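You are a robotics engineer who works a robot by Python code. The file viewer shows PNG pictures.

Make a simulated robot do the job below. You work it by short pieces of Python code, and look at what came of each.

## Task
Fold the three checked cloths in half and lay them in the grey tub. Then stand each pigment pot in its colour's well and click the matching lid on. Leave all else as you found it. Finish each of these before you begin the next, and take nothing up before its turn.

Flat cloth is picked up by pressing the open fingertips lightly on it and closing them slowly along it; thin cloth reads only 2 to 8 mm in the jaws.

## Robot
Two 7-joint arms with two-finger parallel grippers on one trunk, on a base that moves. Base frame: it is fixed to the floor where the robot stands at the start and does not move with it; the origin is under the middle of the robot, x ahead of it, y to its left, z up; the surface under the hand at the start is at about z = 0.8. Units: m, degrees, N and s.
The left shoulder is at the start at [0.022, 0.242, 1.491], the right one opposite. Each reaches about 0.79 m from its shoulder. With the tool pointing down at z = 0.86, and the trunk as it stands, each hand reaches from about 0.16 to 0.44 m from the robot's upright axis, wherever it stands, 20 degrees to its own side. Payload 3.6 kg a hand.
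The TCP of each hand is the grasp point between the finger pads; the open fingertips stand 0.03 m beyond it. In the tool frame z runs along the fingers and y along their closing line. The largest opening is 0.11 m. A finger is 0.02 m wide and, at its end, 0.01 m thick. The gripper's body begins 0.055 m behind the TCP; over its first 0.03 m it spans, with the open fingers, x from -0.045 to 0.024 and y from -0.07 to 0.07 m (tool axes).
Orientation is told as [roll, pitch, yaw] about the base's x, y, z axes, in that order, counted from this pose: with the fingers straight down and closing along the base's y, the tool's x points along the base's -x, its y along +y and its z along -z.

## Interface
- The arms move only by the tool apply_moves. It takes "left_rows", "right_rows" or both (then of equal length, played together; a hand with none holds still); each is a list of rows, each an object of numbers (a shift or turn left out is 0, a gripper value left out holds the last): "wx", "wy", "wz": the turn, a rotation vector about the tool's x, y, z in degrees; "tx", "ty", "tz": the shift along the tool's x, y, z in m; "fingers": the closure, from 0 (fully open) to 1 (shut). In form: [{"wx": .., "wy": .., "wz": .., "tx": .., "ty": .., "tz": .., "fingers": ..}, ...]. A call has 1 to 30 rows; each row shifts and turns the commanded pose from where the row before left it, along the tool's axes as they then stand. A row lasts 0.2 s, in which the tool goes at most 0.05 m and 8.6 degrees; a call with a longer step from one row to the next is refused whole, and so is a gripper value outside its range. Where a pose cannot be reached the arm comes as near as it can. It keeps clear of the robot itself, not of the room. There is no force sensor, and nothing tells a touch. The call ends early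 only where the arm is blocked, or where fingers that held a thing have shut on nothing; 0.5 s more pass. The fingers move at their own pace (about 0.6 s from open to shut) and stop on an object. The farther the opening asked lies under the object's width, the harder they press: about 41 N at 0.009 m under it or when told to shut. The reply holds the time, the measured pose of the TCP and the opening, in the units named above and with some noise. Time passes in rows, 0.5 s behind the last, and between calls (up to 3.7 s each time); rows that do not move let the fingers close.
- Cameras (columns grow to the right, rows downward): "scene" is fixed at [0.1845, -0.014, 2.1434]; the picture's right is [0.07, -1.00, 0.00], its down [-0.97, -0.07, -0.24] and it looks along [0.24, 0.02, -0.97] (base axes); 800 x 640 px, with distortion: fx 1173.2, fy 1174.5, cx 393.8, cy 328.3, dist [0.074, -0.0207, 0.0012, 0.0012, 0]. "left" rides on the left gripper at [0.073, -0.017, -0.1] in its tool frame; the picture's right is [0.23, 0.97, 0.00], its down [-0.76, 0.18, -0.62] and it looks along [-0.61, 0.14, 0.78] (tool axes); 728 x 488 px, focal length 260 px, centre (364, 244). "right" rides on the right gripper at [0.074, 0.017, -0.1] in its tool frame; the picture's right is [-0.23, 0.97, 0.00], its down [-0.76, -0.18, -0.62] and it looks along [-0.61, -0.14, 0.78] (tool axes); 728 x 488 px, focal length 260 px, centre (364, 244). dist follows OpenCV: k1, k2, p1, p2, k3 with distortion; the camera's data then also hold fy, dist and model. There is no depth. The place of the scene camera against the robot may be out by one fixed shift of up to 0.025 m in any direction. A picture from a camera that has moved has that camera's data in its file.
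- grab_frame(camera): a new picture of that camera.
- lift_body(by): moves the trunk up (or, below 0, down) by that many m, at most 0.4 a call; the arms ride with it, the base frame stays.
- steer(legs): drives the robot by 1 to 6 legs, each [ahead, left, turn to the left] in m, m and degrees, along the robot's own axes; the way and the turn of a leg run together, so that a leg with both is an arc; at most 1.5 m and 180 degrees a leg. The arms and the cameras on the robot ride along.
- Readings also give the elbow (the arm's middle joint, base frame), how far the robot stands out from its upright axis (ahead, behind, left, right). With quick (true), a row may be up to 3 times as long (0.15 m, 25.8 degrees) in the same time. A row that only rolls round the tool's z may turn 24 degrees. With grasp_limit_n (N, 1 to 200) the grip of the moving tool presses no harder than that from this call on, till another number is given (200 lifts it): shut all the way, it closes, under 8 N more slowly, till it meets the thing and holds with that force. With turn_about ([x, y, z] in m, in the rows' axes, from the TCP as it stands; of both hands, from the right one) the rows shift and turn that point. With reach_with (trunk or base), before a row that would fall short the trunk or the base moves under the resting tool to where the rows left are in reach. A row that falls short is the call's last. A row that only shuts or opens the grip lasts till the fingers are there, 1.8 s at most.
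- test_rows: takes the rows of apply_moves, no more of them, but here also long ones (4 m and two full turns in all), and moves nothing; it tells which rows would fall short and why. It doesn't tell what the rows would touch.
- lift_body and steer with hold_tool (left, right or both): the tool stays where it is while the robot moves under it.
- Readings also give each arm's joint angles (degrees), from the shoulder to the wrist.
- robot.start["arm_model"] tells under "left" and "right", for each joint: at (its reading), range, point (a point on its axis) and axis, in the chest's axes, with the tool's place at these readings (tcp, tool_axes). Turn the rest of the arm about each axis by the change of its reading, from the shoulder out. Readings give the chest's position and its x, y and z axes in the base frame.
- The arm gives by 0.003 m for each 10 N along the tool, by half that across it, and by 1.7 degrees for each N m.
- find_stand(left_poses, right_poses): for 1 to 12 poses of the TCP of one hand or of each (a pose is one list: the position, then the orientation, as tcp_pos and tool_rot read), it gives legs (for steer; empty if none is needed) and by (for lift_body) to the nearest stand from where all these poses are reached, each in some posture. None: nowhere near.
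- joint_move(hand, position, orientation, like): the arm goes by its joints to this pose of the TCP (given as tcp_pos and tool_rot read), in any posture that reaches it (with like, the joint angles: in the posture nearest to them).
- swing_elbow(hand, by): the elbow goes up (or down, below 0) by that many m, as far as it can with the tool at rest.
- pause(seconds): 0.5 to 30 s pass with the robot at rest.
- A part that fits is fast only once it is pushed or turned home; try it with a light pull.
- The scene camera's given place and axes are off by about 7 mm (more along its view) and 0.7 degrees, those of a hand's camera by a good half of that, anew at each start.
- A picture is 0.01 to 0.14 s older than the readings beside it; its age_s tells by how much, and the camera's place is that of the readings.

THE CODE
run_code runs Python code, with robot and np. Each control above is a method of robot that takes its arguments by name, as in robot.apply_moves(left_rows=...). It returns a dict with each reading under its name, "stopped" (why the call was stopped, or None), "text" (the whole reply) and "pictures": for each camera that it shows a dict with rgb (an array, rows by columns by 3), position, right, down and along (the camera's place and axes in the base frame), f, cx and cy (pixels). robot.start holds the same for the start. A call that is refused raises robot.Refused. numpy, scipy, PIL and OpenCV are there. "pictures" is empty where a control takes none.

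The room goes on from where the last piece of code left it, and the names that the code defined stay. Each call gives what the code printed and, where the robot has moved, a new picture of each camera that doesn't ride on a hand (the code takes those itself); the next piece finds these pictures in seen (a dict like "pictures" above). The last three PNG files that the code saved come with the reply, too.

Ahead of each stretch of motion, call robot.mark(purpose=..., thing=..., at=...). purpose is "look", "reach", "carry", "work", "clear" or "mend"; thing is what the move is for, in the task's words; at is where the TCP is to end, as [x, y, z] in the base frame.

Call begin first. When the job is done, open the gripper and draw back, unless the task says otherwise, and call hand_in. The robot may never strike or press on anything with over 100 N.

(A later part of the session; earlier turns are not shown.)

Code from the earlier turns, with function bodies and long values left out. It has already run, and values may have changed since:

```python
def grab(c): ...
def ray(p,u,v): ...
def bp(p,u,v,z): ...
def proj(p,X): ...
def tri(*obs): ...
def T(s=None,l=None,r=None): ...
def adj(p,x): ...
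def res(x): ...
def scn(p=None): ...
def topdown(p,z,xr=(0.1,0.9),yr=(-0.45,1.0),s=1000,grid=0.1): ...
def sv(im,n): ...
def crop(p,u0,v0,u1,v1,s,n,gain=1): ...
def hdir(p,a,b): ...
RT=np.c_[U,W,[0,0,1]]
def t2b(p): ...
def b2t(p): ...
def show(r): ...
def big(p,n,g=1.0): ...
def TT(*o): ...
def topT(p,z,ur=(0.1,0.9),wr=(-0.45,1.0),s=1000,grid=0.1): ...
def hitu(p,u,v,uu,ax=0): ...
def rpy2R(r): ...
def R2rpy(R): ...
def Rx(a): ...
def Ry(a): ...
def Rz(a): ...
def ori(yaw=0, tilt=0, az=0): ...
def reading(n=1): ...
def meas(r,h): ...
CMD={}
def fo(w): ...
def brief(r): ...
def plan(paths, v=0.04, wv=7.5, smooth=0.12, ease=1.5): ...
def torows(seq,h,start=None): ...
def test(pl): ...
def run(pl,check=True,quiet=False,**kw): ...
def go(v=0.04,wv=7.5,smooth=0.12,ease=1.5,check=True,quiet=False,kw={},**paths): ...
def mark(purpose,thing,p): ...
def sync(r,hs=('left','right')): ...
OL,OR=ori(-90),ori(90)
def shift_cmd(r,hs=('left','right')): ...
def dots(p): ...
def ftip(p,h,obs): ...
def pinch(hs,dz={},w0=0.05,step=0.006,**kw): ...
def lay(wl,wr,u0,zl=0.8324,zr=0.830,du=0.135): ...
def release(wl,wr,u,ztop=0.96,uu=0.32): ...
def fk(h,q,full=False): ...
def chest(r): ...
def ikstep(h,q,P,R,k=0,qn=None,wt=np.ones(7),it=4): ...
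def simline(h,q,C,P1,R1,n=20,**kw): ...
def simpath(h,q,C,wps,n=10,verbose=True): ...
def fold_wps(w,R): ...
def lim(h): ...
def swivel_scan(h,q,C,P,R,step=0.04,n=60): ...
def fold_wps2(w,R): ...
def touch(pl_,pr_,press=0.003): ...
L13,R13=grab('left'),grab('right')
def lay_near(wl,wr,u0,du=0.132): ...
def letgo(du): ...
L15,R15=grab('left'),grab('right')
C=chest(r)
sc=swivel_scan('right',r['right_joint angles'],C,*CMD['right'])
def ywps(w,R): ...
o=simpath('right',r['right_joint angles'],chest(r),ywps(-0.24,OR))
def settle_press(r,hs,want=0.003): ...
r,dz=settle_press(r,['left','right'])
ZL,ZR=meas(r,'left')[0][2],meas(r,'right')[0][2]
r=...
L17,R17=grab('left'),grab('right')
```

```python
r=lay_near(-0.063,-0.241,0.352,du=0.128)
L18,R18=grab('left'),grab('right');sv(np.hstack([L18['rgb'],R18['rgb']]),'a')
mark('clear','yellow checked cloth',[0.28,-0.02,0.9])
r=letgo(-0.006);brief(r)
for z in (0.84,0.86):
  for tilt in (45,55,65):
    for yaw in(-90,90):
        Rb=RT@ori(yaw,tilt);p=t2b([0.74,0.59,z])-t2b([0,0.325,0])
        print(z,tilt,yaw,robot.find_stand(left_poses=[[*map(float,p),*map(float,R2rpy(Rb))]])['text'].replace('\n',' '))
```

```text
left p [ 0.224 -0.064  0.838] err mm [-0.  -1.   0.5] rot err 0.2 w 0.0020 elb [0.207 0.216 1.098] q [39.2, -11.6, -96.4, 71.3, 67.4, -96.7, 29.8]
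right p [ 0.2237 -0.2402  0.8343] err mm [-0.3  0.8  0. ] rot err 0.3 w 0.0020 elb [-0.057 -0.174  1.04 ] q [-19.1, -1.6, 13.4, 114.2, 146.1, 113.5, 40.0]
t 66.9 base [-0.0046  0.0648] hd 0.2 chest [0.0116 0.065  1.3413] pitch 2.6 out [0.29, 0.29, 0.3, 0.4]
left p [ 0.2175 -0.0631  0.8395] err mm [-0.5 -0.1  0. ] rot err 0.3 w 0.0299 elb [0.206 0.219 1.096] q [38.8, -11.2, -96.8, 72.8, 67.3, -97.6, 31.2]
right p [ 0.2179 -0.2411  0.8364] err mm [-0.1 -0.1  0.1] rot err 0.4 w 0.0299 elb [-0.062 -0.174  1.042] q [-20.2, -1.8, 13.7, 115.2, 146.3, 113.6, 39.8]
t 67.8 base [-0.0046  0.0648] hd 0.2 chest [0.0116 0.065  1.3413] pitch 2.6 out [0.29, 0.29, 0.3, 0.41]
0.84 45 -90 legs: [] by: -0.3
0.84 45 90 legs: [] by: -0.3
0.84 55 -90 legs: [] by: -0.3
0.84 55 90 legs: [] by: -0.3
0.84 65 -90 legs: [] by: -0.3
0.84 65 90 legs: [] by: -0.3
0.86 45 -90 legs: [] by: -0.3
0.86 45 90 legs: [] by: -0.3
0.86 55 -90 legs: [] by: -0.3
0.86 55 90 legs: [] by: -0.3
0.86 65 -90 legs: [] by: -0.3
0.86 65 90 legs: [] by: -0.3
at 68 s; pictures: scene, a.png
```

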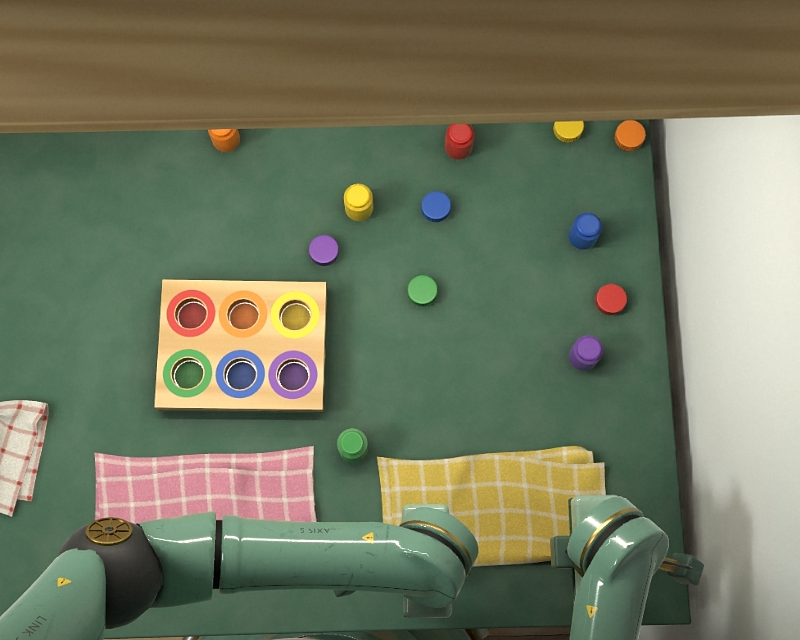

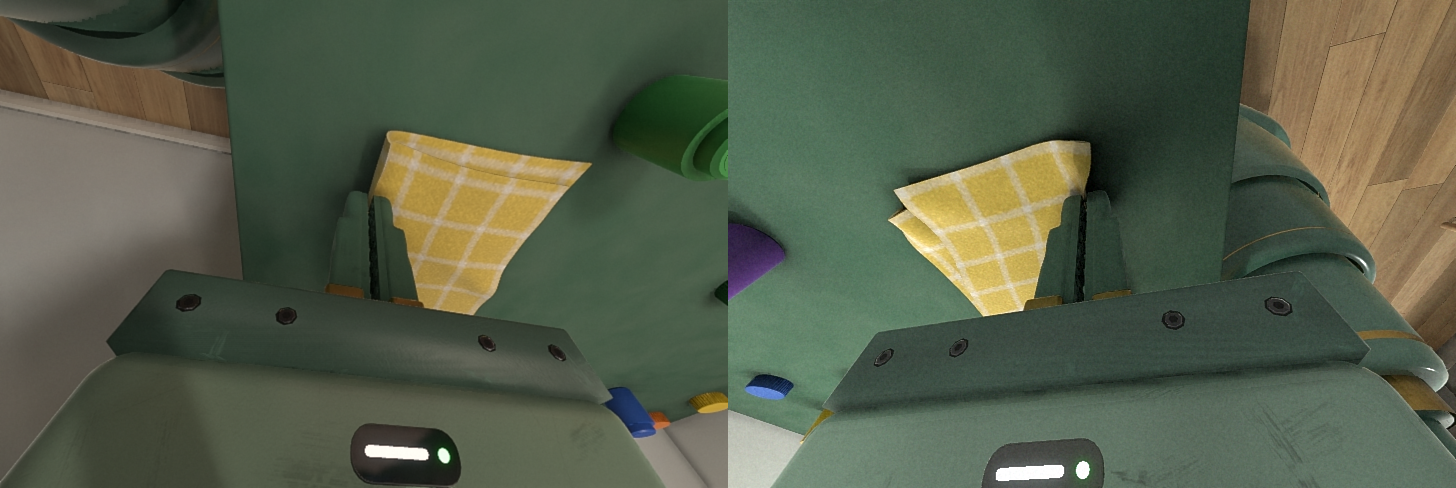

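```python
def Cm(wb,d,hd=0,ub=-0.003):
    pit=0.4+14.7*d
    return (np.array([ub,wb,1.491-d])+Rz(hd)@[0.34*np.sin(np.radians(pit-0.4)),0,0],Rz(hd)@Ry(pit))
def simtrunk(h,q,P,R,wb,d0,d1,hd=0):
    for d in np.linspace(d0,d1,8)[1:]: q=simline(h,q,Cm(wb,d,hd),P,R,n=2)
    return q
C=chest(r)
PARK=([0.47,-0.22,1.05],ori(0,40))
o=simpath('right',r['right_joint angles'],C,[([0.22,-0.24,0.875],OR),([0.33,-0.225,0.95],ori(50,18)),PARK])
Pp=np.array(PARK[0])+[0,0.325,0]
q=simtrunk('right',o[-1][0],Pp,PARK[1],0.39,0.15,0.35);simpath('right',q,Cm(0.39,0.35),[(Pp,PARK[1])])
print('left')
o=simpath('left',r['left_joint angles'],C,[([0.22,-0.063,0.875],OL),([0.272,-0.04,0.89],ori(0)),([0.272,-0.04,0.835],ori(0)),([0.272,-0.10,0.96],ori(0)),([0.275,-0.10,1.10],ori(-20)),([0.40,0.15,1.12],ori(-90,35)),([0.465,0.265,1.11],ori(-90,50))])
q=simtrunk('left',o[-1][0],[0.465,0.59,1.11],ori(-90,50),0.39,0.15,0.35)
OT=ori(-90,50)
TUB=[([0.47,0.59,1.065],OT),([0.50,0.59,1.01],OT),([0.555,0.59,0.945],OT),([0.60,0.59,0.905],OT),([0.65,0.59,0.87],OT),([0.712,0.59,0.848],OT)]
o=simpath('left',q,Cm(0.39,0.35),TUB+[([0.62,0.59,0.9],OT),([0.48,0.55,0.95],ori(-70,35)),([0.28,0.30,0.9],ori(0)),([0.28,0.29,0.835],ori(0)),([0.28,0.22,0.96],ori(0)),([0.29,0.22,1.08],ori(-20)),([0.40,0.48,1.12],ori(-90,35)),([0.465,0.59,1.11],OT)]+TUB[-1:]+[([0.48,0.59,0.95],ori(-70,35)),([0.345,0.59,0.9],ori(0)),([0.345,0.59,0.835],ori(0)),([0.345,0.52,0.96],ori(0)),([0.36,0.52,1.08],ori(-30,10)),([0.465,0.59,1.11],OT)])
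```

```text
right [ 0.22  -0.24   0.875] q [-21.   2.  11. 123. 143. 125.  38.] elb [-0.065 -0.195  1.043] err 0.000
   right [ 0.33  -0.225  0.95 ] q [ -4. -13.  19. 127. 134. 123.  65.] elb [ 0.022 -0.115  1.034] err 0.000
   right [ 0.47 -0.22  1.05] q [ 23. -29.  33. 120. 135. 106. 106.] elb [ 0.151 -0.039  1.086] err 0.000
   right [0.47  0.105 1.05 ] q [ 58. -32.  32. 130.  70. 161.  58.] elb [0.279 0.299 0.992] err 0.000
left
   left [ 0.22  -0.063  0.875] q [  41.  -10.  -95.   80.   73. -105.   36.] elb [0.218 0.224 1.104] err 0.000
   left [ 0.272 -0.04   0.89 ] q [  36.   -7.  -79.   80.   69. -114.  117.] elb [0.204 0.241 1.088] err 0.000
   left [ 0.272 -0.04   0.835] q [  34.   -8.  -82.   69.   61. -100.  108.] elb [0.193 0.232 1.083] err 0.000
   left [ 0.272 -0.1    0.96 ] q [  40.  -18.  -76.   76.   77. -127.  126.] elb [0.211 0.181 1.118] err 0.000
   left [ 0.275 -0.1    1.1  ] q [  59.  -20.  -73.   87.  115. -150.  136.] elb [0.271 0.172 1.191] err 0.000
   left [0.4  0.15 1.12] q [  40.   18.  -52.  129.  127. -203.   82.] elb [0.23  0.379 1.11 ] err 0.000
   left [0.465 0.265 1.11 ] q [  18.   21.  -22.  129.  148. -252.   85.] elb [0.134 0.408 1.063] err 0.000
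   left [0.47  0.59  1.065] q [  54.   31.  -30.  135.  146. -209.   74.] elb [0.269 0.781 0.977] err 0.000
   left [0.5  0.59 1.01] q [  41.   24.  -25.  129.  146. -227.   76.] elb [0.238 0.747 0.919] err 0.000
   left [0.555 0.59  0.945] q [  34.   15.  -20.  115.  151. -251.   79.] elb [0.215 0.703 0.885] err 0.000
   left [0.6   0.59  0.905] q [  34.   10.  -17.  102.  155. -266.   81.] elb [0.22  0.678 0.882] err 0.000
   left [0.65 0.59 0.87] q [  39.    6.  -15.   85.  159. -281.   83.] elb [0.24  0.656 0.894] err 0.000
   left [0.712 0.59  0.848] q [  49.    1.  -12.   60.  163. -297.   85.] elb [0.283 0.634 0.933] err 0.000
   left [0.62 0.59 0.9 ] q [  37.    9.  -16.   96.  156. -270.   81.] elb [0.231 0.671 0.889] err 0.000
   left [0.48 0.55 0.95] q [  40.   18.  -30.  124.  136. -211.   87.] elb [0.24  0.714 0.907] err 0.000
   left [0.28 0.3  0.9 ] q [  69.   -5.  -79.  106.  121. -140.  159.] elb [0.325 0.574 1.007] err 0.000
   left [0.28  0.29  0.835] q [  56.   -6.  -79.  100.  106. -140.  150.] elb [0.287 0.569 0.948] err 0.000
   left [0.28 0.22 0.96] q [  78.  -21.  -75.   88.  127. -142.  159.] elb [0.317 0.493 1.061] err 0.000
   left [0.29 0.22 1.08] q [  97.  -23.  -66.   81.  149. -150.  145.] elb [0.323 0.484 1.156] err 0.000
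   left [0.4  0.48 1.12] q [  95.   24.  -59.  128.  168. -188.   98.] elb [0.342 0.735 1.149] err 0.000
   left [0.465 0.59  1.11 ] q [  71.   39.  -40.  134.  164. -213.   90.] elb [0.286 0.815 1.053] err 0.000
   left [0.712 0.59  0.848] q [  51.    8.  -24.   60.  170. -297.   94.] elb [0.288 0.663 0.941] err 0.000
   left [0.48 0.59 0.95] q [  43.   31.  -32.  125.  156. -223.  103.] elb [0.233 0.778 0.934] err 0.000
   left [0.345 0.59  0.9  ] q [  45.   40.  -42.  130.  144. -168.  146.] elb [0.224 0.819 0.961] err 0.000
   left [0.345 0.59  0.835] q [  28.   33.  -34.  127.  135. -178.  142.] elb [0.174 0.787 0.899] err 0.000
   left [0.345 0.52  0.96 ] q [  68.   32.  -57.  127.  151. -160.  157.] elb [0.3   0.776 1.023] err 0.000
   left [0.36 0.52 1.08] q [  89.   31.  -56.  125.  170. -167.  138.] elb [0.327 0.772 1.125] err 0.000
   left [0.465 0.59  1.11 ] q [  74.   42.  -44.  134.  171. -219.   98.] elb [0.282 0.826 1.069] err 0.000
at 68 s; pictures: none, as the robot has not moved
```

```python
PARK=([0.55,-0.21,0.97],ori(0,30))
o=simpath('right',r['right_joint angles'],C,[([0.22,-0.24,0.875],OR),([0.36,-0.225,0.92],ori(60,5)),PARK])
Pp=np.array(PARK[0])+[0,0.325,0]
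q=simtrunk('right',o[-1][0],Pp,PARK[1],0.39,0.15,0.30);simpath('right',q,Cm(0.39,0.30),[(Pp,PARK[1])])
print('left')
o=simpath('left',r['left_joint angles'],C,[([0.22,-0.063,0.875],OL),([0.272,-0.04,0.89],ori(0)),([0.272,-0.04,0.835],ori(0)),([0.272,-0.10,0.96],ori(0)),([0.33,-0.10,1.10],ori(-30,15,-45)),([0.47,0.265,1.10],ori(-90,30))])
q=simtrunk('left',o[-1][0],[0.47,0.59,1.10],ori(-90,30),0.39,0.15,0.30)
def TUBW(dz=0): return [([0.48,0.59,1.065+dz],ori(-90,30)),([0.505,0.59,1.01+dz],ori(-90,37)),([0.555,0.59,0.945+dz],ori(-90,47)),([0.60,0.59,0.905+dz],OT),([0.65,0.59,0.87+dz],OT),([0.712,0.59,0.848+dz],OT)]
Ct=Cm(0.39,0.30)
seq=TUBW()+[([0.62,0.59,0.9],OT),([0.48,0.53,0.93],ori(-70,25)),([0.28,0.30,0.89],ori(0)),([0.28,0.29,0.835],ori(0)),([0.28,0.22,0.96],ori(0)),([0.34,0.24,1.08],ori(-30,15,-45)),([0.47,0.59,1.10],ori(-90,30))]+TUBW()[-1:]+[([0.48,0.59,0.93],ori(-70,25)),([0.345,0.59,0.89],ori(0)),([0.345,0.59,0.835],ori(0)),([0.345,0.52,0.96],ori(0)),([0.39,0.52,1.08],ori(-40,15,-20)),([0.47,0.59,1.10],ori(-90,30))]
o=simpath('left',q,Ct,seq)
for qq,e,m in swivel_scan('left',q,Ct,[0.47,0.59,1.10],ori(-90,30))[::8]: print(np.round(qq),np.round(e,3),round(m))
```

```text
right [ 0.22  -0.24   0.875] q [-21.   2.  11. 123. 143. 125.  38.] elb [-0.065 -0.195  1.043] err 0.000
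   right [ 0.36  -0.225  0.92 ] q [  4.  -2.  10. 110. 128. 136.  58.] elb [ 0.07  -0.173  1.03 ] err 0.000
   right [ 0.55 -0.21  0.97] q [ 33. -22.  34.  88. 134.  91. 122.] elb [ 0.201 -0.076  1.098] err 0.000
   right [0.55  0.115 0.97 ] q [ 44. -20.  26. 104. 111. 128. 105.] elb [0.251 0.245 0.976] err 0.000
left
   left [ 0.22  -0.063  0.875] q [  41.  -10.  -95.   80.   73. -105.   36.] elb [0.218 0.224 1.104] err 0.000
   left [ 0.272 -0.04   0.89 ] q [  36.   -7.  -79.   80.   69. -114.  117.] elb [0.204 0.241 1.088] err 0.000
   left [ 0.272 -0.04   0.835] q [  34.   -8.  -82.   69.   61. -100.  108.] elb [0.193 0.232 1.083] err 0.000
   left [ 0.272 -0.1    0.96 ] q [  40.  -18.  -76.   76.   77. -127.  126.] elb [0.211 0.181 1.118] err 0.000
   left [ 0.33 -0.1   1.1 ] q [  53.  -16.  -67.   92.   88. -136.  105.] elb [0.265 0.197 1.164] err 0.000
   left [0.47  0.265 1.1  ] q [  38.   33.  -37.  119.   74. -126.    1.] elb [0.208 0.463 1.135] err 0.000
   left [0.48  0.59  1.065] q [  62.   36.  -41.  121.  106. -145.   22.] elb [0.275 0.802 1.065] err 0.000
   left [0.505 0.59  1.01 ] q [  46.   30.  -33.  120.   75. -131.    0.] elb [0.243 0.775 0.995] err 0.000
   left [0.555 0.59  0.945] q [ 39.  30. -38. 110.  44. -97. -18.] elb [0.218 0.774 0.972] err 0.000
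   left [0.6   0.59  0.905] q [ 41.  28. -42.  96.  34. -79. -24.] elb [0.227 0.761 0.972] err 0.000
   left [0.65 0.59 0.87] q [ 46.  23. -45.  78.  29. -65. -30.] elb [0.254 0.734 0.982] err 0.000
   left [0.712 0.59  0.848] q [ 57.  14. -48.  49.  29. -48. -40.] elb [0.297 0.685 1.014] err 0.000
   left [0.62 0.59 0.9 ] q [ 43.  26. -43.  90.  33. -76. -26.] elb [0.239 0.753 0.977] err 0.000
   left [0.48 0.53 0.93] q [  34.   10.  -28.  113.   69. -144.   19.] elb [0.215 0.673 0.931] err 0.000
   left [0.28 0.3  0.89] q [  -1.  -40.  -39.  102.   37. -167.   99.] elb [0.043 0.417 0.962] err 0.000
   left [0.28  0.29  0.835] q [   5.  -30.  -42.   95.   40. -153.  100.] elb [0.065 0.459 0.929] err 0.000
   left [0.28 0.22 0.96] q [   3.  -56.  -41.   87.   31. -168.  107.] elb [0.06  0.364 1.028] err 0.000
   left [0.34 0.24 1.08] q [  18.  -65.  -31.   95.   42. -183.   80.] elb [0.094 0.343 1.078] err 0.000
   left [0.47 0.59 1.1 ] q [  61.  -50.   32.  122.   67. -220.  -11.] elb [0.235 0.404 1.093] err 0.000
   left [0.712 0.59  0.848] q [  52.  -17.   30.   49.  147. -314.   62.] elb [0.281 0.555 1.001] err 0.000
   left [0.48 0.59 0.93] q [  33.  -40.   24.  116.  101. -239.   34.] elb [0.182 0.442 0.983] err 0.000
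   left [0.345 0.59  0.89 ] q [  28.  -53.   33.  126.   70. -226.   80.] elb [0.144 0.392 1.015] err 0.000
   left [0.345 0.59  0.835] q [  19.  -47.   29.  121.   84. -231.   91.] elb [0.121 0.413 0.979] err 0.000
   left [0.345 0.52  0.96 ] q [  30.  -67.   23.  126.   56. -227.   88.] elb [0.122 0.348 1.082] err 0.000
   left [0.39 0.52 1.08] q [  63.  -69.   38.  126.   46. -219.   38.] elb [0.163 0.346 1.143] err 0.000
   left [0.47 0.59 1.1 ] q [  68.  -55.   42.  122.   70. -232.   -7.] elb [0.226 0.387 1.122] err 0.000
[ 138.   43. -127.  122.  104.  -72.    7.] [0.231 0.828 1.345] 20
[ 129.   47. -116.  122.  104.  -82.    9.] [0.241 0.843 1.31 ] 22
[ 119.   49. -104.  122.  104.  -91.   11.] [0.249 0.851 1.276] 22
[ 109.   50.  -92.  122.  105. -101.   14.] [0.257 0.854 1.243] 22
[  99.   50.  -80.  122.  106. -110.   16.] [0.264 0.852 1.211] 22
[  89.   48.  -68.  122.  108. -119.   18.] [0.271 0.846 1.178] 22
[  80.   45.  -58.  122.  110. -130.   22.] [0.277 0.835 1.146] 22
[  73.   41.  -48.  122.  114. -142.   26.] [0.282 0.82  1.115] 22
[  68.   37.  -42.  122.  119. -153.   32.] [0.285 0.804 1.092] 11
[  65.   34.  -37.  122.  127. -165.   40.] [0.287 0.79  1.075] -1
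[  63.   32.  -35.  122.  136. -177.   50.] [0.288 0.784 1.068] -13
[  64.   32.  -35.  122.  147. -187.   61.] [0.288 0.785 1.069] -23
[  65.   34.  -37.  122.  158. -197.   71.] [0.287 0.792 1.077] -33
[  68.   37.  -41.  122.  169. -206.   82.] [0.286 0.803 1.09 ] -42
[  71.   40.  -46.  122.  179. -215.   92.] [0.283 0.815 1.107] -51
at 68 s; pictures: none, as the robot has not moved
```

```python
mark('reach','yellow checked cloth',[0.272,-0.04,0.835])
r=go(left=[([0.218,-0.063,0.875],OL,fo(0.045)),([0.25,-0.05,0.895],ori(-55),fo(0.06)),([0.272,-0.04,0.89],ori(0))],right=[([0.218,-0.24,0.872],OR,fo(0.045)),([0.36,-0.225,0.92],ori(62,5)),([0.54,-0.22,0.97],ori(15,28))],v=0.035,wv=7.8)
L19=grab('left');S19=grab('scene');big(L19,'a',1.2)
sv(topT(L19,0.805,ur=(0.15,0.4),wr=(-0.2,0.1),s=4000,grid=0.02),'b')
```

```text
left p [ 0.2723 -0.0401  0.8905] err mm [ 0.3 -0.1  0.5] rot err 0.3 w 0.0609 elb [0.204 0.241 1.088] q [35.9, -7.0, -79.3, 80.3, 69.3, -114.6, 117.7]
right p [ 0.5398 -0.2203  0.9697] err mm [-0.2 -0.3 -0.3] rot err 0.3 w 0.0449 elb [ 0.187 -0.121  1.074] q [27.7, -12.1, 22.3, 89.4, 139.5, 99.1, 112.9]
t 71.9 base [-0.0046  0.0648] hd 0.2 chest [0.0119 0.0651 1.3416] pitch 2.6 out [0.58, 0.29, 0.3, 0.35]
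at 72 s; pictures: scene, a.png, b.png
```

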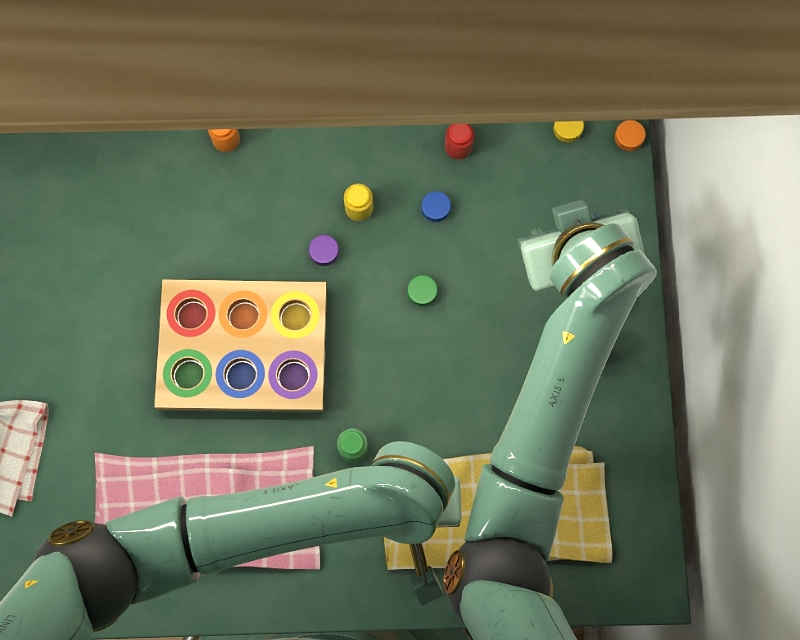

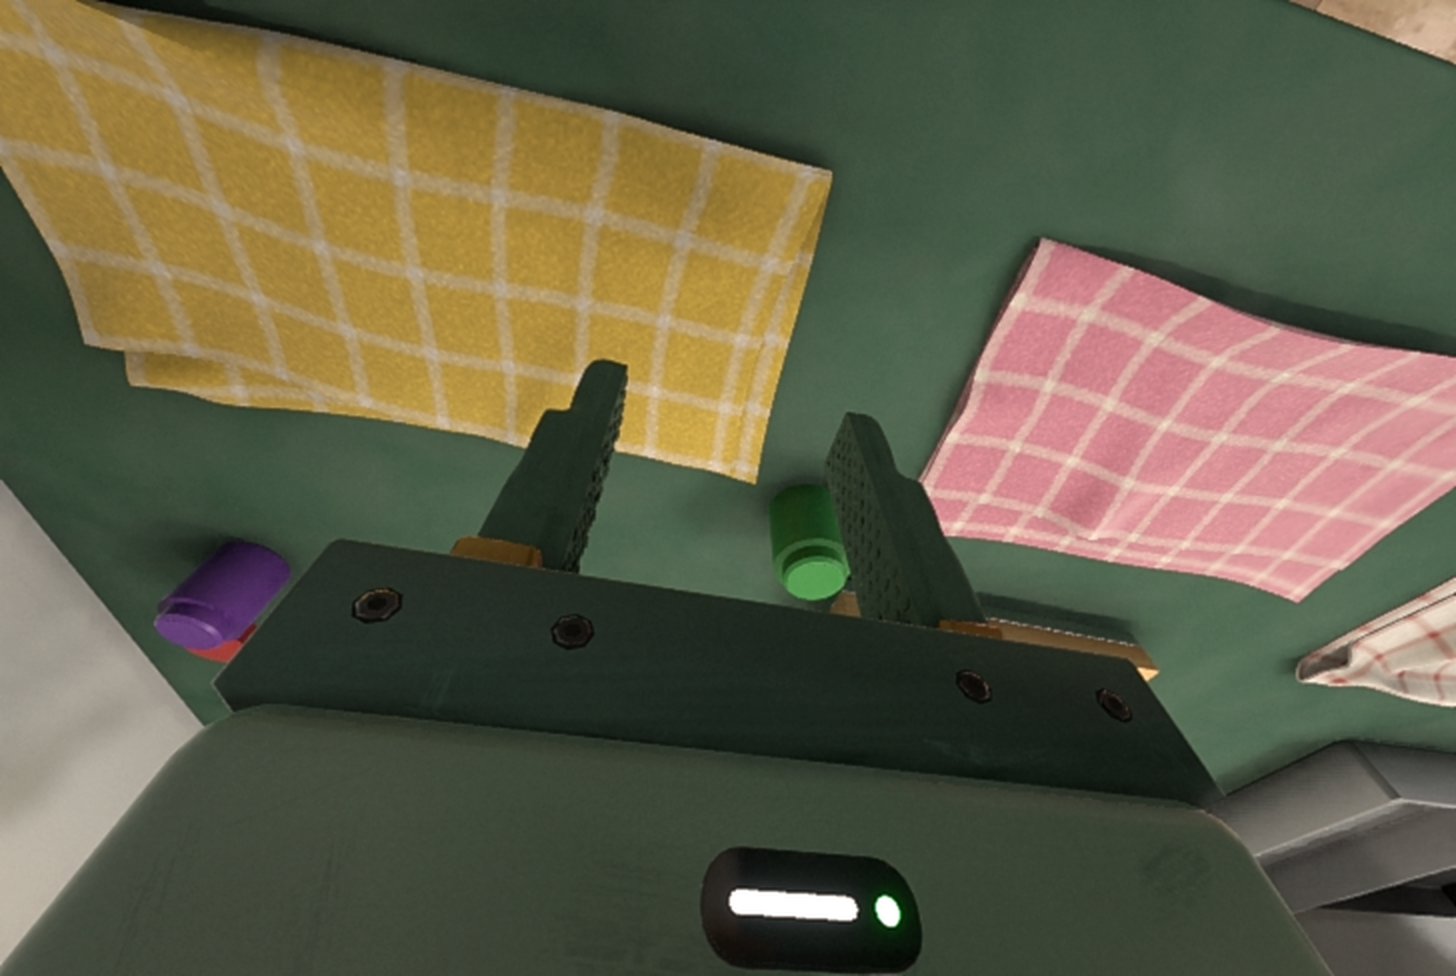

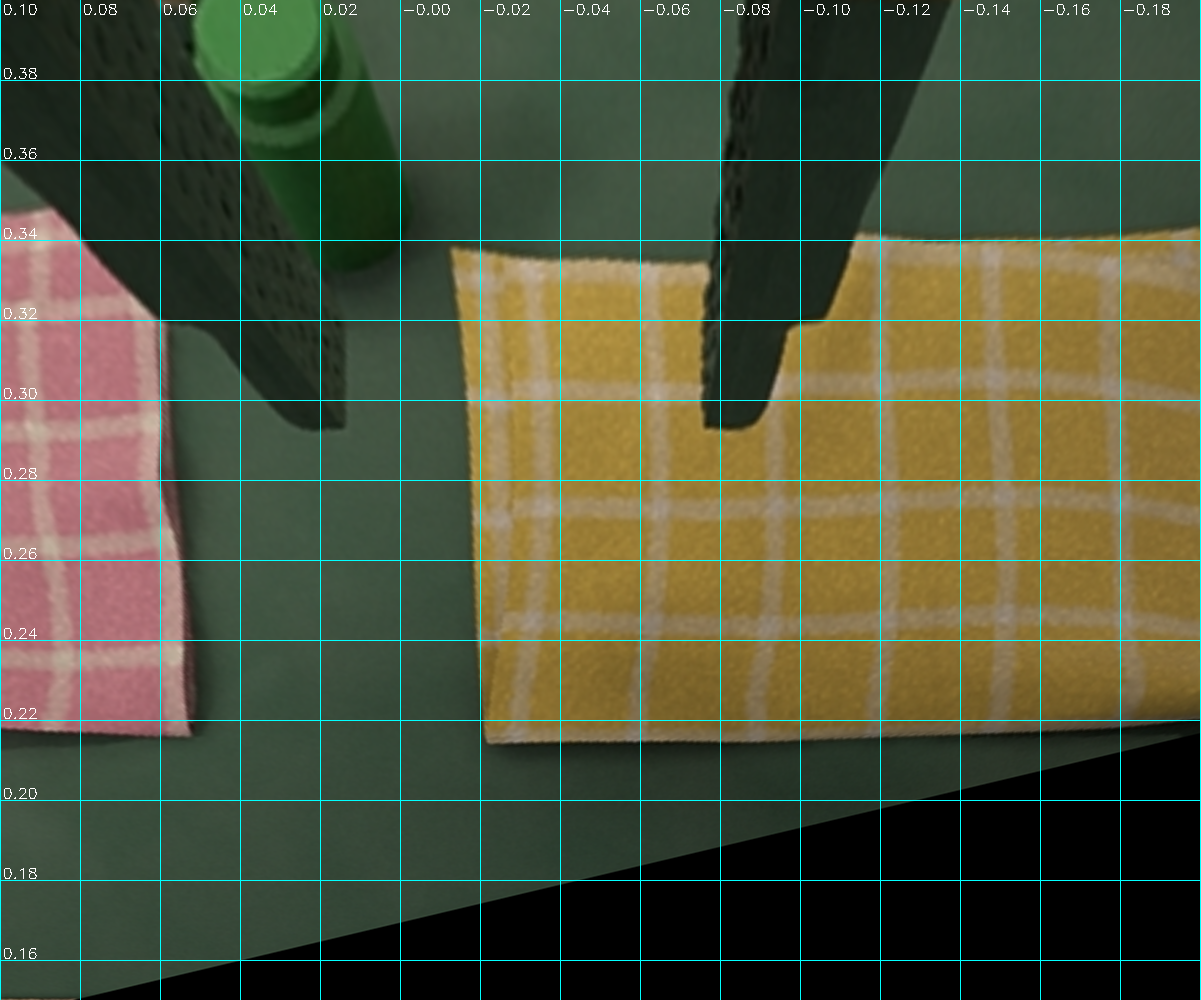

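```python
OG=Rx(-2)@ori(0)
r=go(left=[([0.278,-0.048,0.846],OG,fo(0.05)),([0.278,-0.048,0.8295],OG)],v=[0.03,0.008],smooth=0.05)
r,dz=settle_press(r,['left'])
L20=grab('left')
r=pinch(['left'],dz)
L21=grab('left')
crop(L20,200,60,520,330,4,'a',1.2);crop(L21,200,60,520,330,4,'b',1.2)
```

```text
left p [ 0.2782 -0.0488  0.8325] err mm [ 0.2 -0.8  3. ] rot err 0.6 w 0.0500 elb [0.193 0.226 1.086] q [34.2, -9.7, -81.4, 66.4, 59.7, -97.0, 105.3]
right p [ 0.5396 -0.2203  0.9704] err mm [-0.4 -0.3  0.4] rot err 0.3 w 0.0449 elb [ 0.187 -0.121  1.075] q [27.8, -12.1, 22.2, 89.3, 139.4, 99.1, 112.9]
t 73.4 base [-0.0046  0.0648] hd 0.2 chest [0.0113 0.0656 1.3419] pitch 2.5 out [0.58, 0.29, 0.3, 0.35]
left p [ 0.2781 -0.0484  0.8322] err mm [ 0.1 -0.4  2.7] rot err 0.3 w 0.0024 elb [0.197 0.229 1.087] q [34.8, -9.3, -82.3, 66.9, 60.5, -96.1, 105.2]
right p [ 0.5397 -0.2204  0.9704] err mm [-0.3 -0.4  0.4] rot err 0.3 w 0.0449 elb [ 0.187 -0.121  1.074] q [27.8, -12.1, 22.2, 89.4, 139.4, 99.2, 112.9]
t 77.0 base [-0.0046  0.0648] hd 0.2 chest [0.0116 0.0655 1.3416] pitch 2.6 out [0.58, 0.29, 0.3, 0.35]
at 77 s; pictures: scene, a.png, b.png
```

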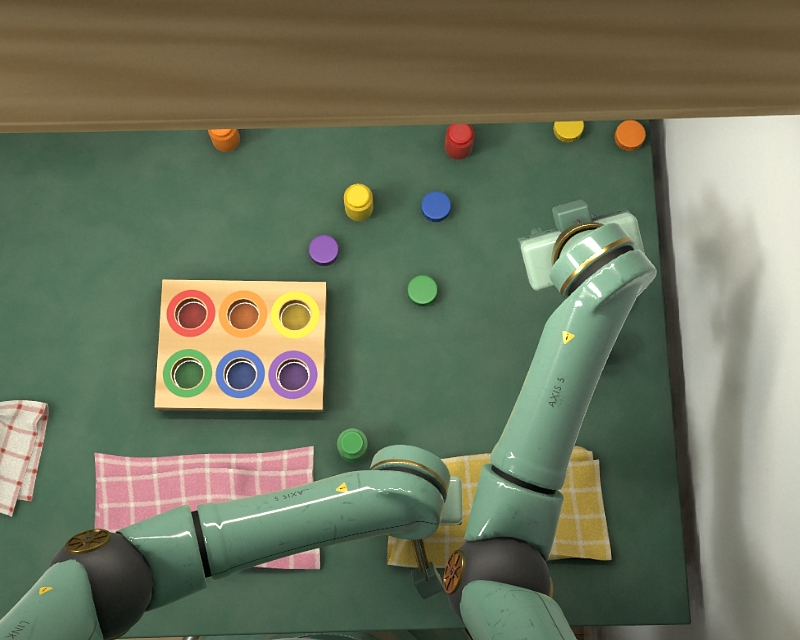

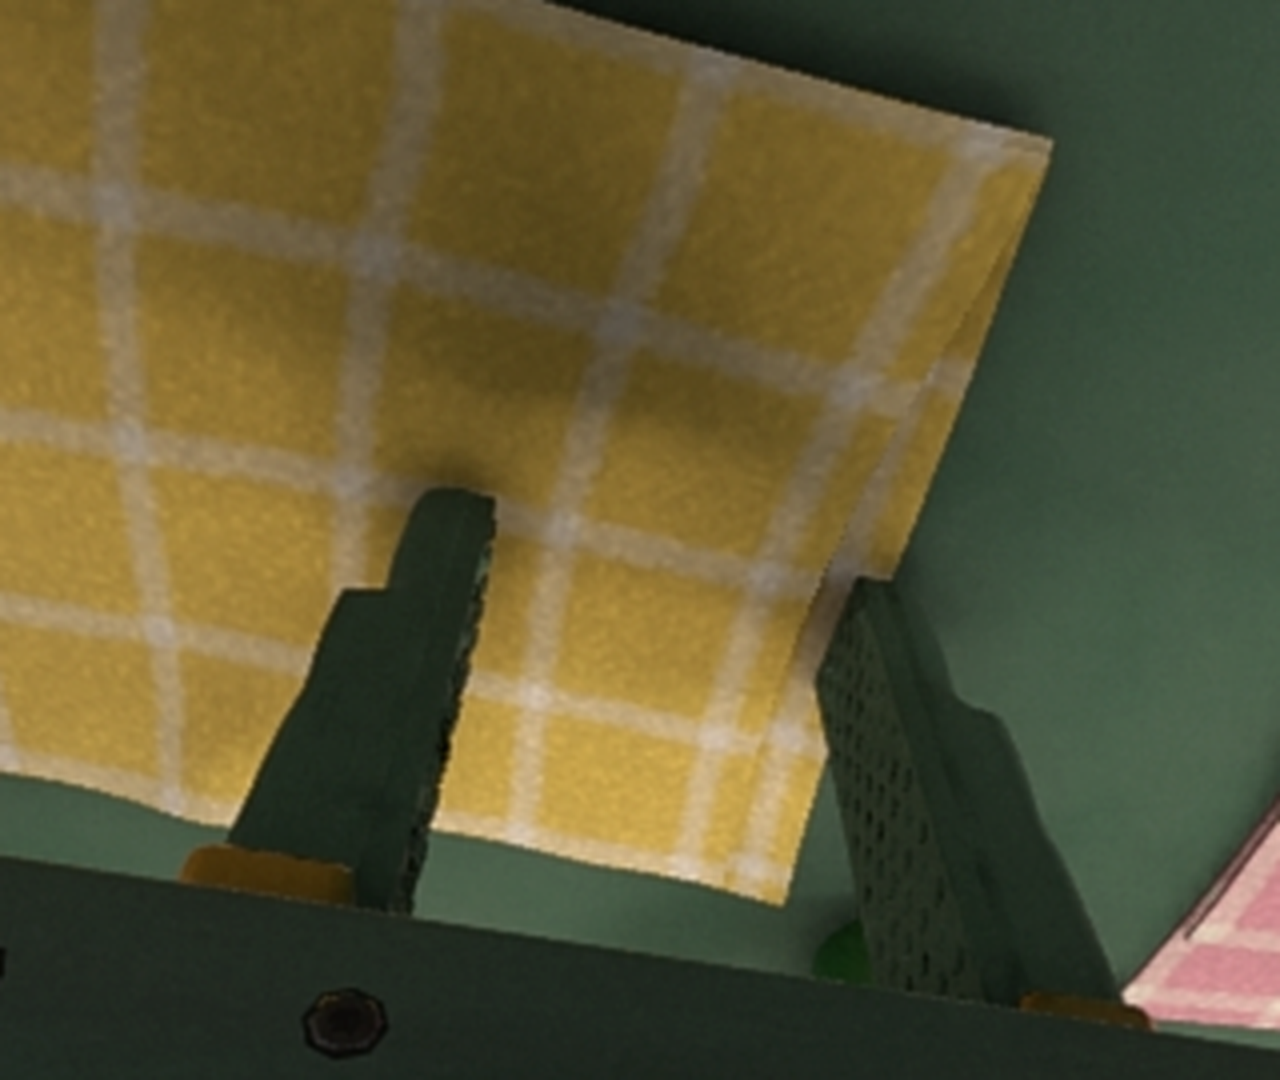

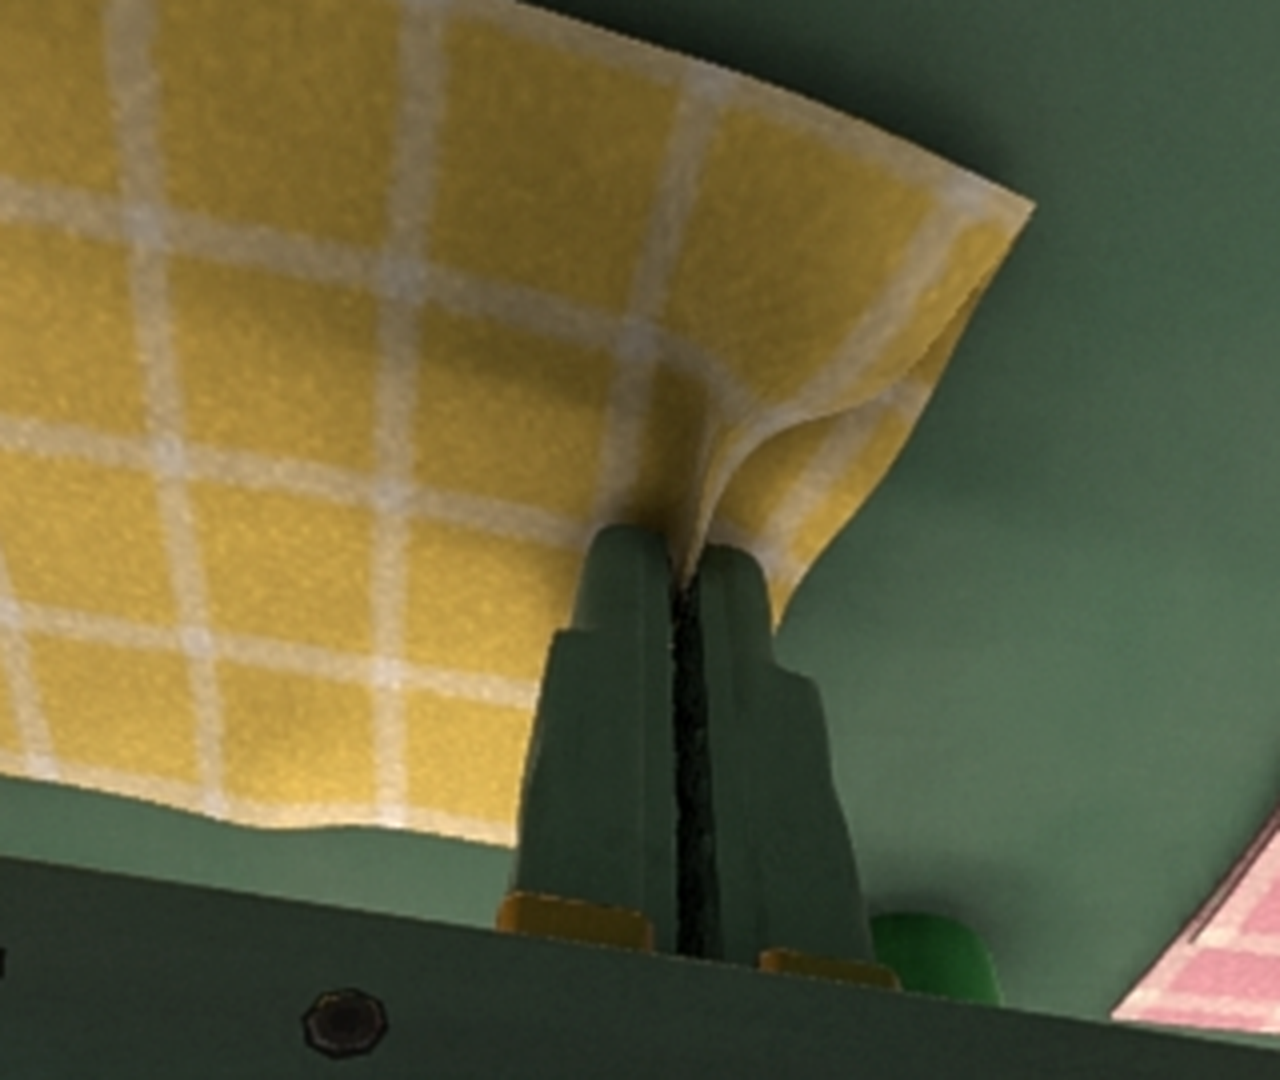

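```python
mark('carry','yellow checked cloth',[0.712,0.59,0.848])
r=go(left=[([0.278,-0.048,0.89],ori(0))],v=0.02)
L22=grab('left');big(L22,'a',1.3)
```

```text
left p [ 0.2775 -0.0486  0.8905] err mm [-0.5 -0.6  0.5] rot err 0.1 w 0.0024 elb [0.205 0.232 1.092] q [36.5, -8.7, -78.8, 77.4, 69.0, -113.5, 116.0]
right p [ 0.54   -0.2206  0.9701] err mm [-0.  -0.6  0.1] rot err 0.3 w 0.0449 elb [ 0.187 -0.121  1.074] q [27.8, -12.1, 22.2, 89.4, 139.4, 99.2, 112.9]
t 78.9 base [-0.0046  0.0648] hd 0.2 chest [0.0118 0.0651 1.3413] pitch 2.6 out [0.58, 0.29, 0.3, 0.35]
at 79 s; pictures: scene, a.png
```

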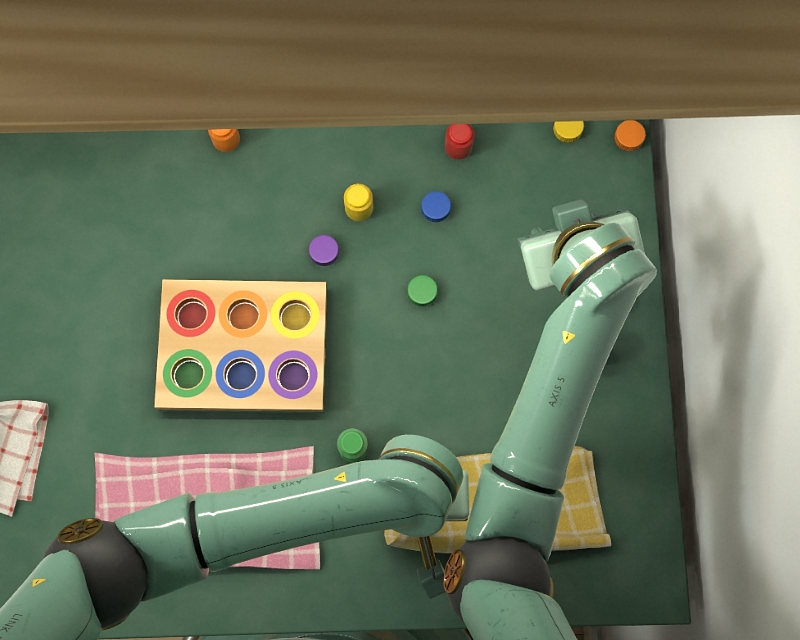

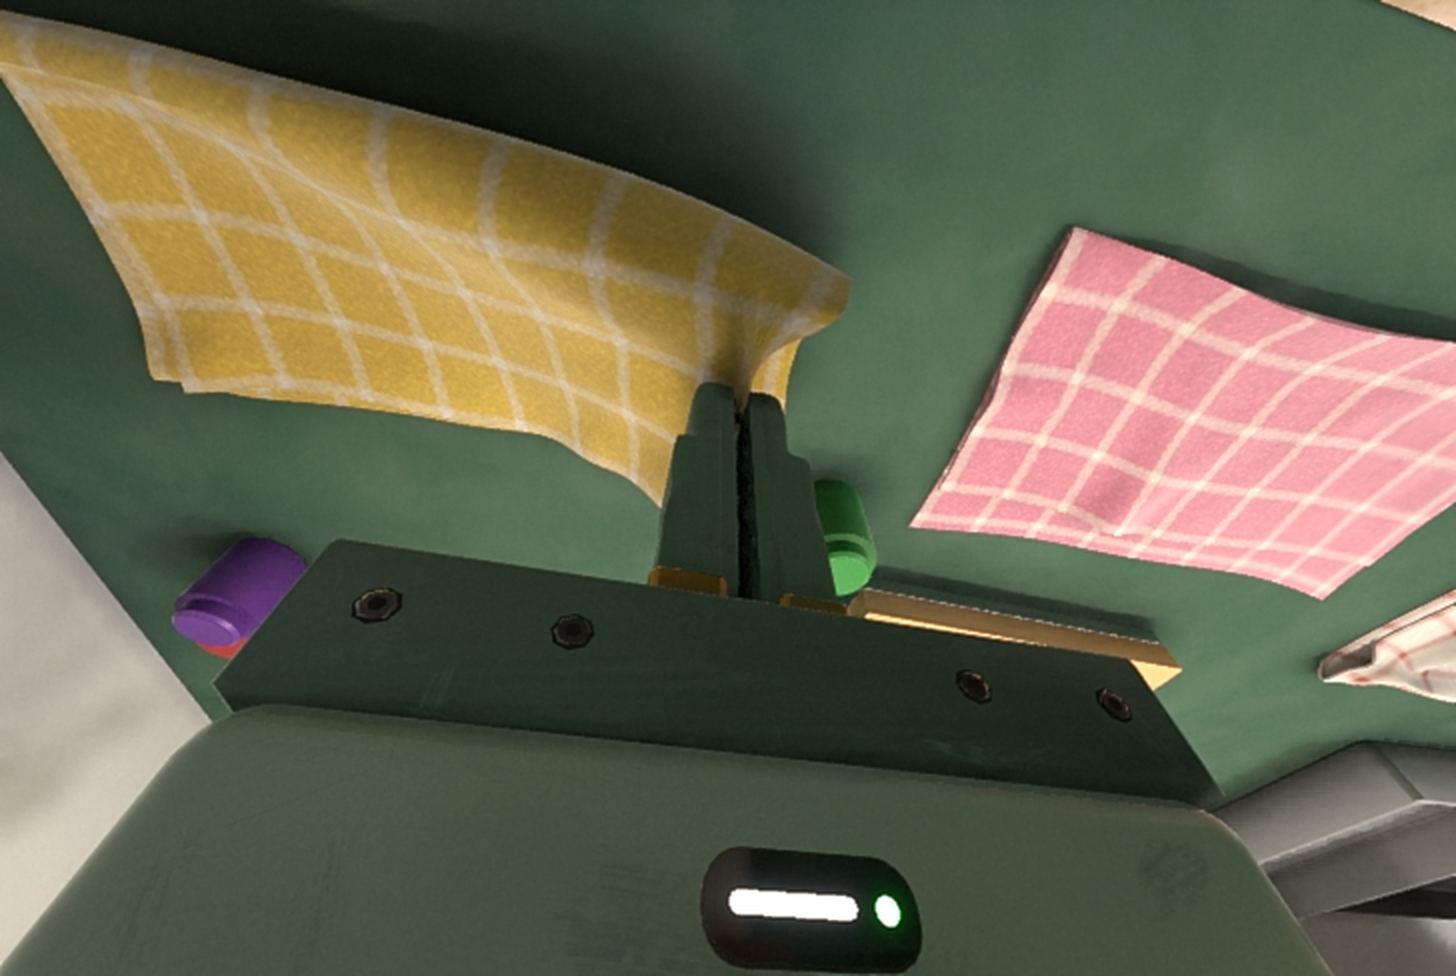

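```python
crop(L22,320,110,450,260,7,'a',1.4);crop(seen['scene'],360,420,640,600,5,'b')
sv(topT(L22,0.803,ur=(0.15,0.4),wr=(-0.2,0.1),s=4000,grid=0.02),'c')
```

```text
at 79 s; pictures: a.png, b.png, c.png
```

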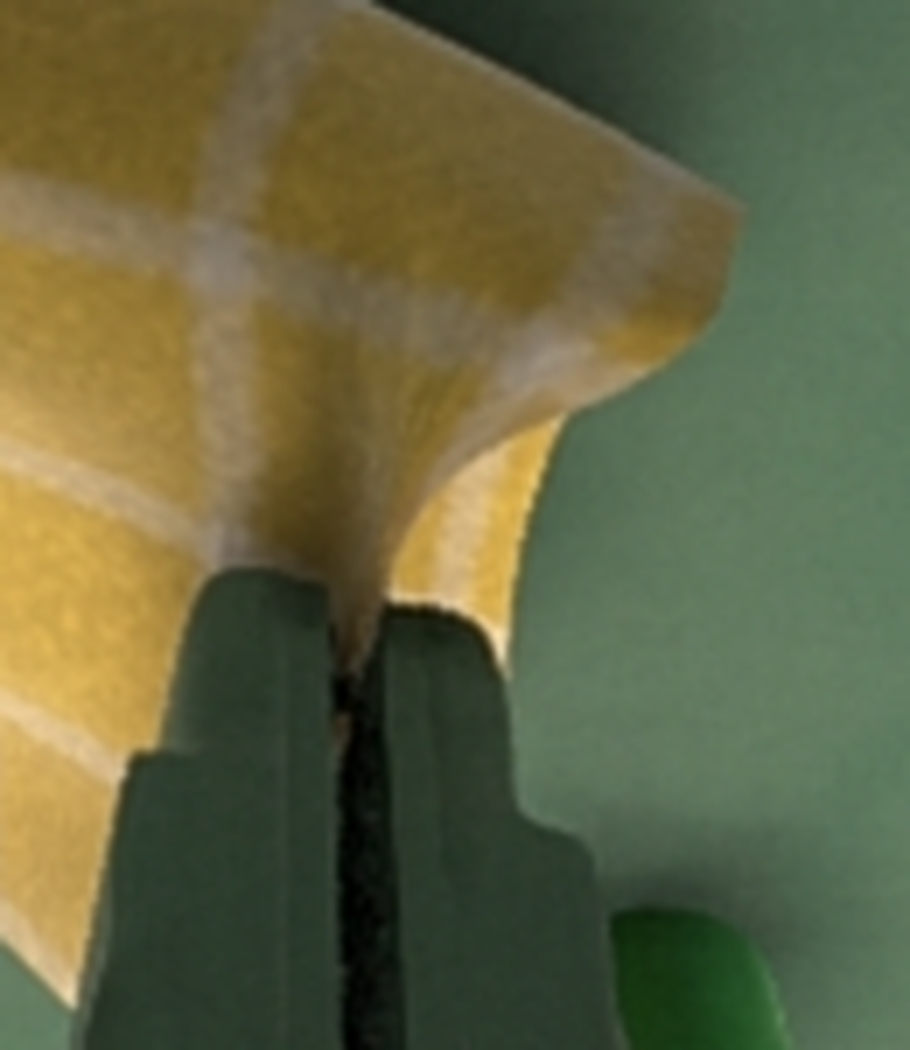

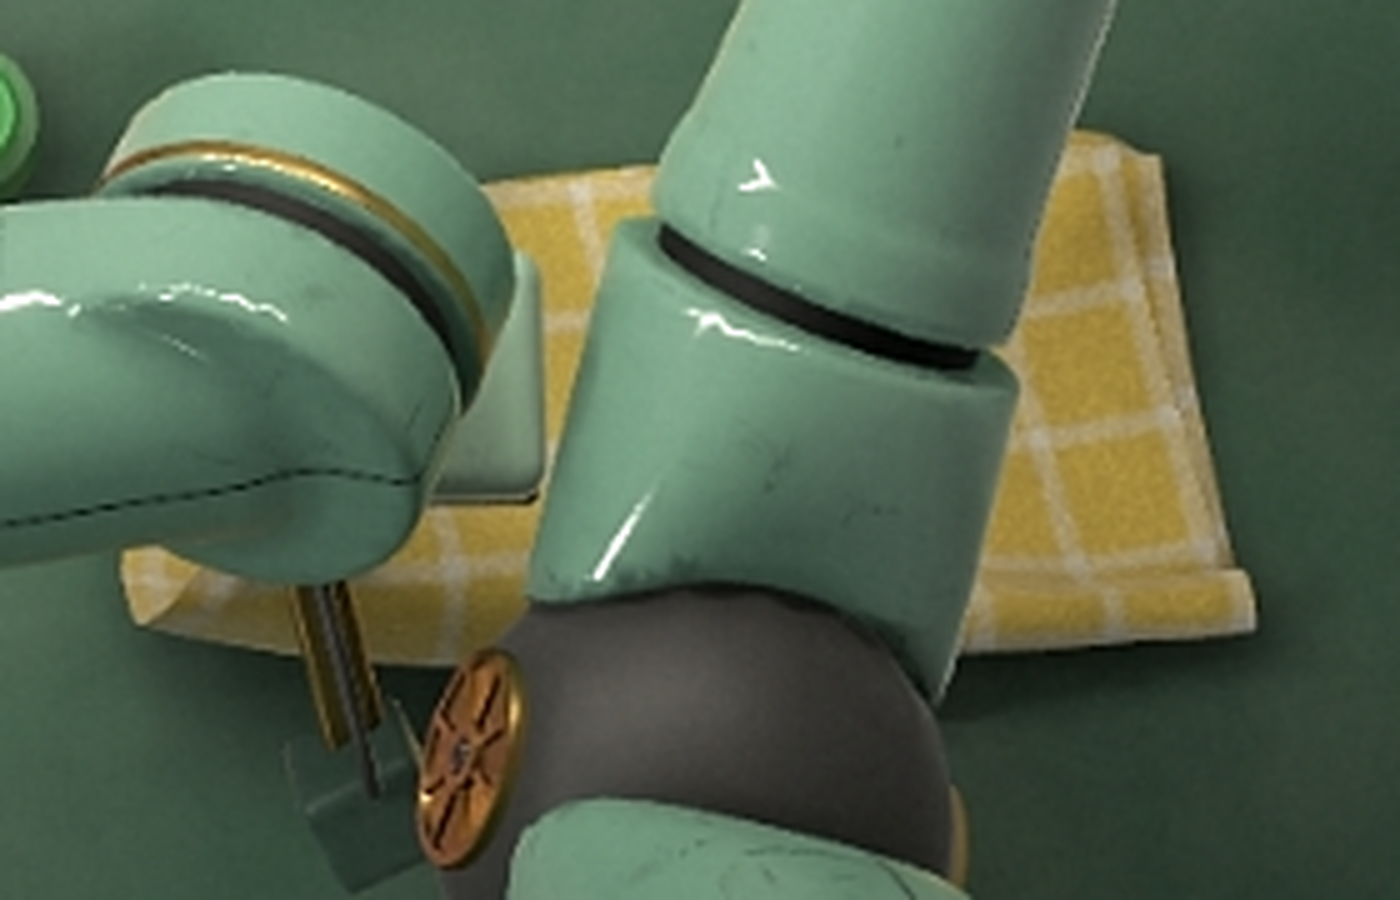

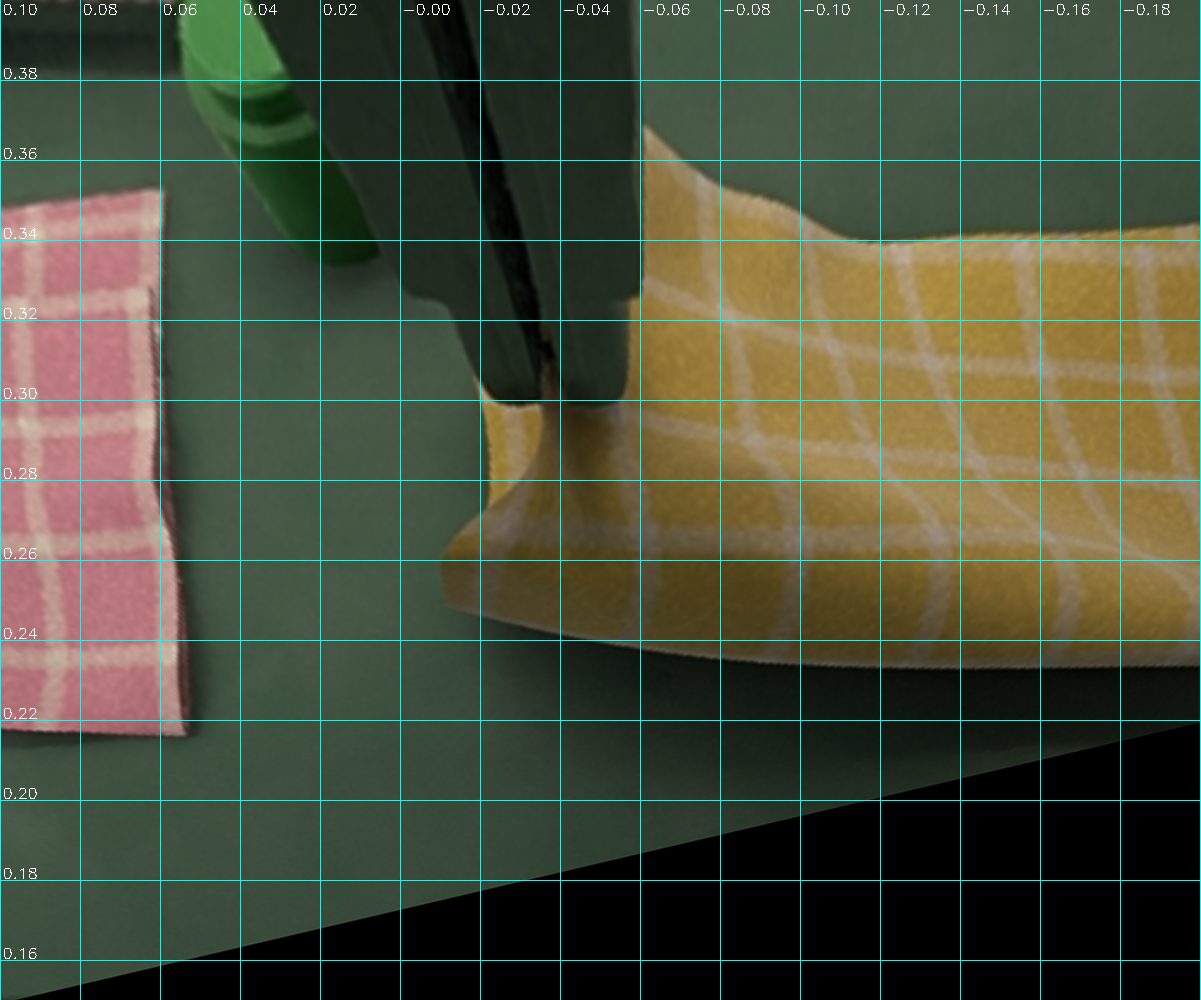

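```python
mark('mend','yellow checked cloth',[0.274,-0.054,0.836])
r=go(left=[([0.272,-0.055,0.837],ori(0))],v=0.018,quiet=True)
r=go(left=[([0.272,-0.054,0.840],ori(0),fo(0.025)),([0.276,-0.05,0.858],Rx(-4)@ori(0),fo(0.05))],v=0.008,ease=0.5)
L23=grab('left');big(L23,'a',1.3)
sv(topT(L23,0.804,ur=(0.18,0.38),wr=(-0.15,0.05),s=5000,grid=0.02),'b')
```

```text
Traceback (most recent call last):
  File "code42", line 3, in <module>
    r=go(left=[([0.272,-0.055,0.837],ori(0))],v=0.018,quiet=True)
  File "code14", line 78, in go
    def go(v=0.04,wv=7.5,smooth=0.12,ease=1.5,check=True,quiet=False,kw={},**paths): return run(plan(paths,v,wv,smooth,ease),check,quiet,**kw)
                                                                                            ~~~^^^^^^^^^^^^^^^^^^^^^^^^^^^^^^^^^^^^^^^^^^^^^^^
  File "code14", line 71, in run
    if 'every row is in reach' not in t or 'fall short' in t: raise RuntimeError(t)
                                                              ^^^^^^^^^^^^^^^^^^^^^
RuntimeError: left hand would fall short: row 3, 4, 5 (row 3: the arm would meet the other arm; short by 0.014 m and 0.0 degrees; another posture of the arm reaches the last pose; with reach_with the robot looks for a place from which the rows are in reach)
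at 79 s; pictures: scene
```

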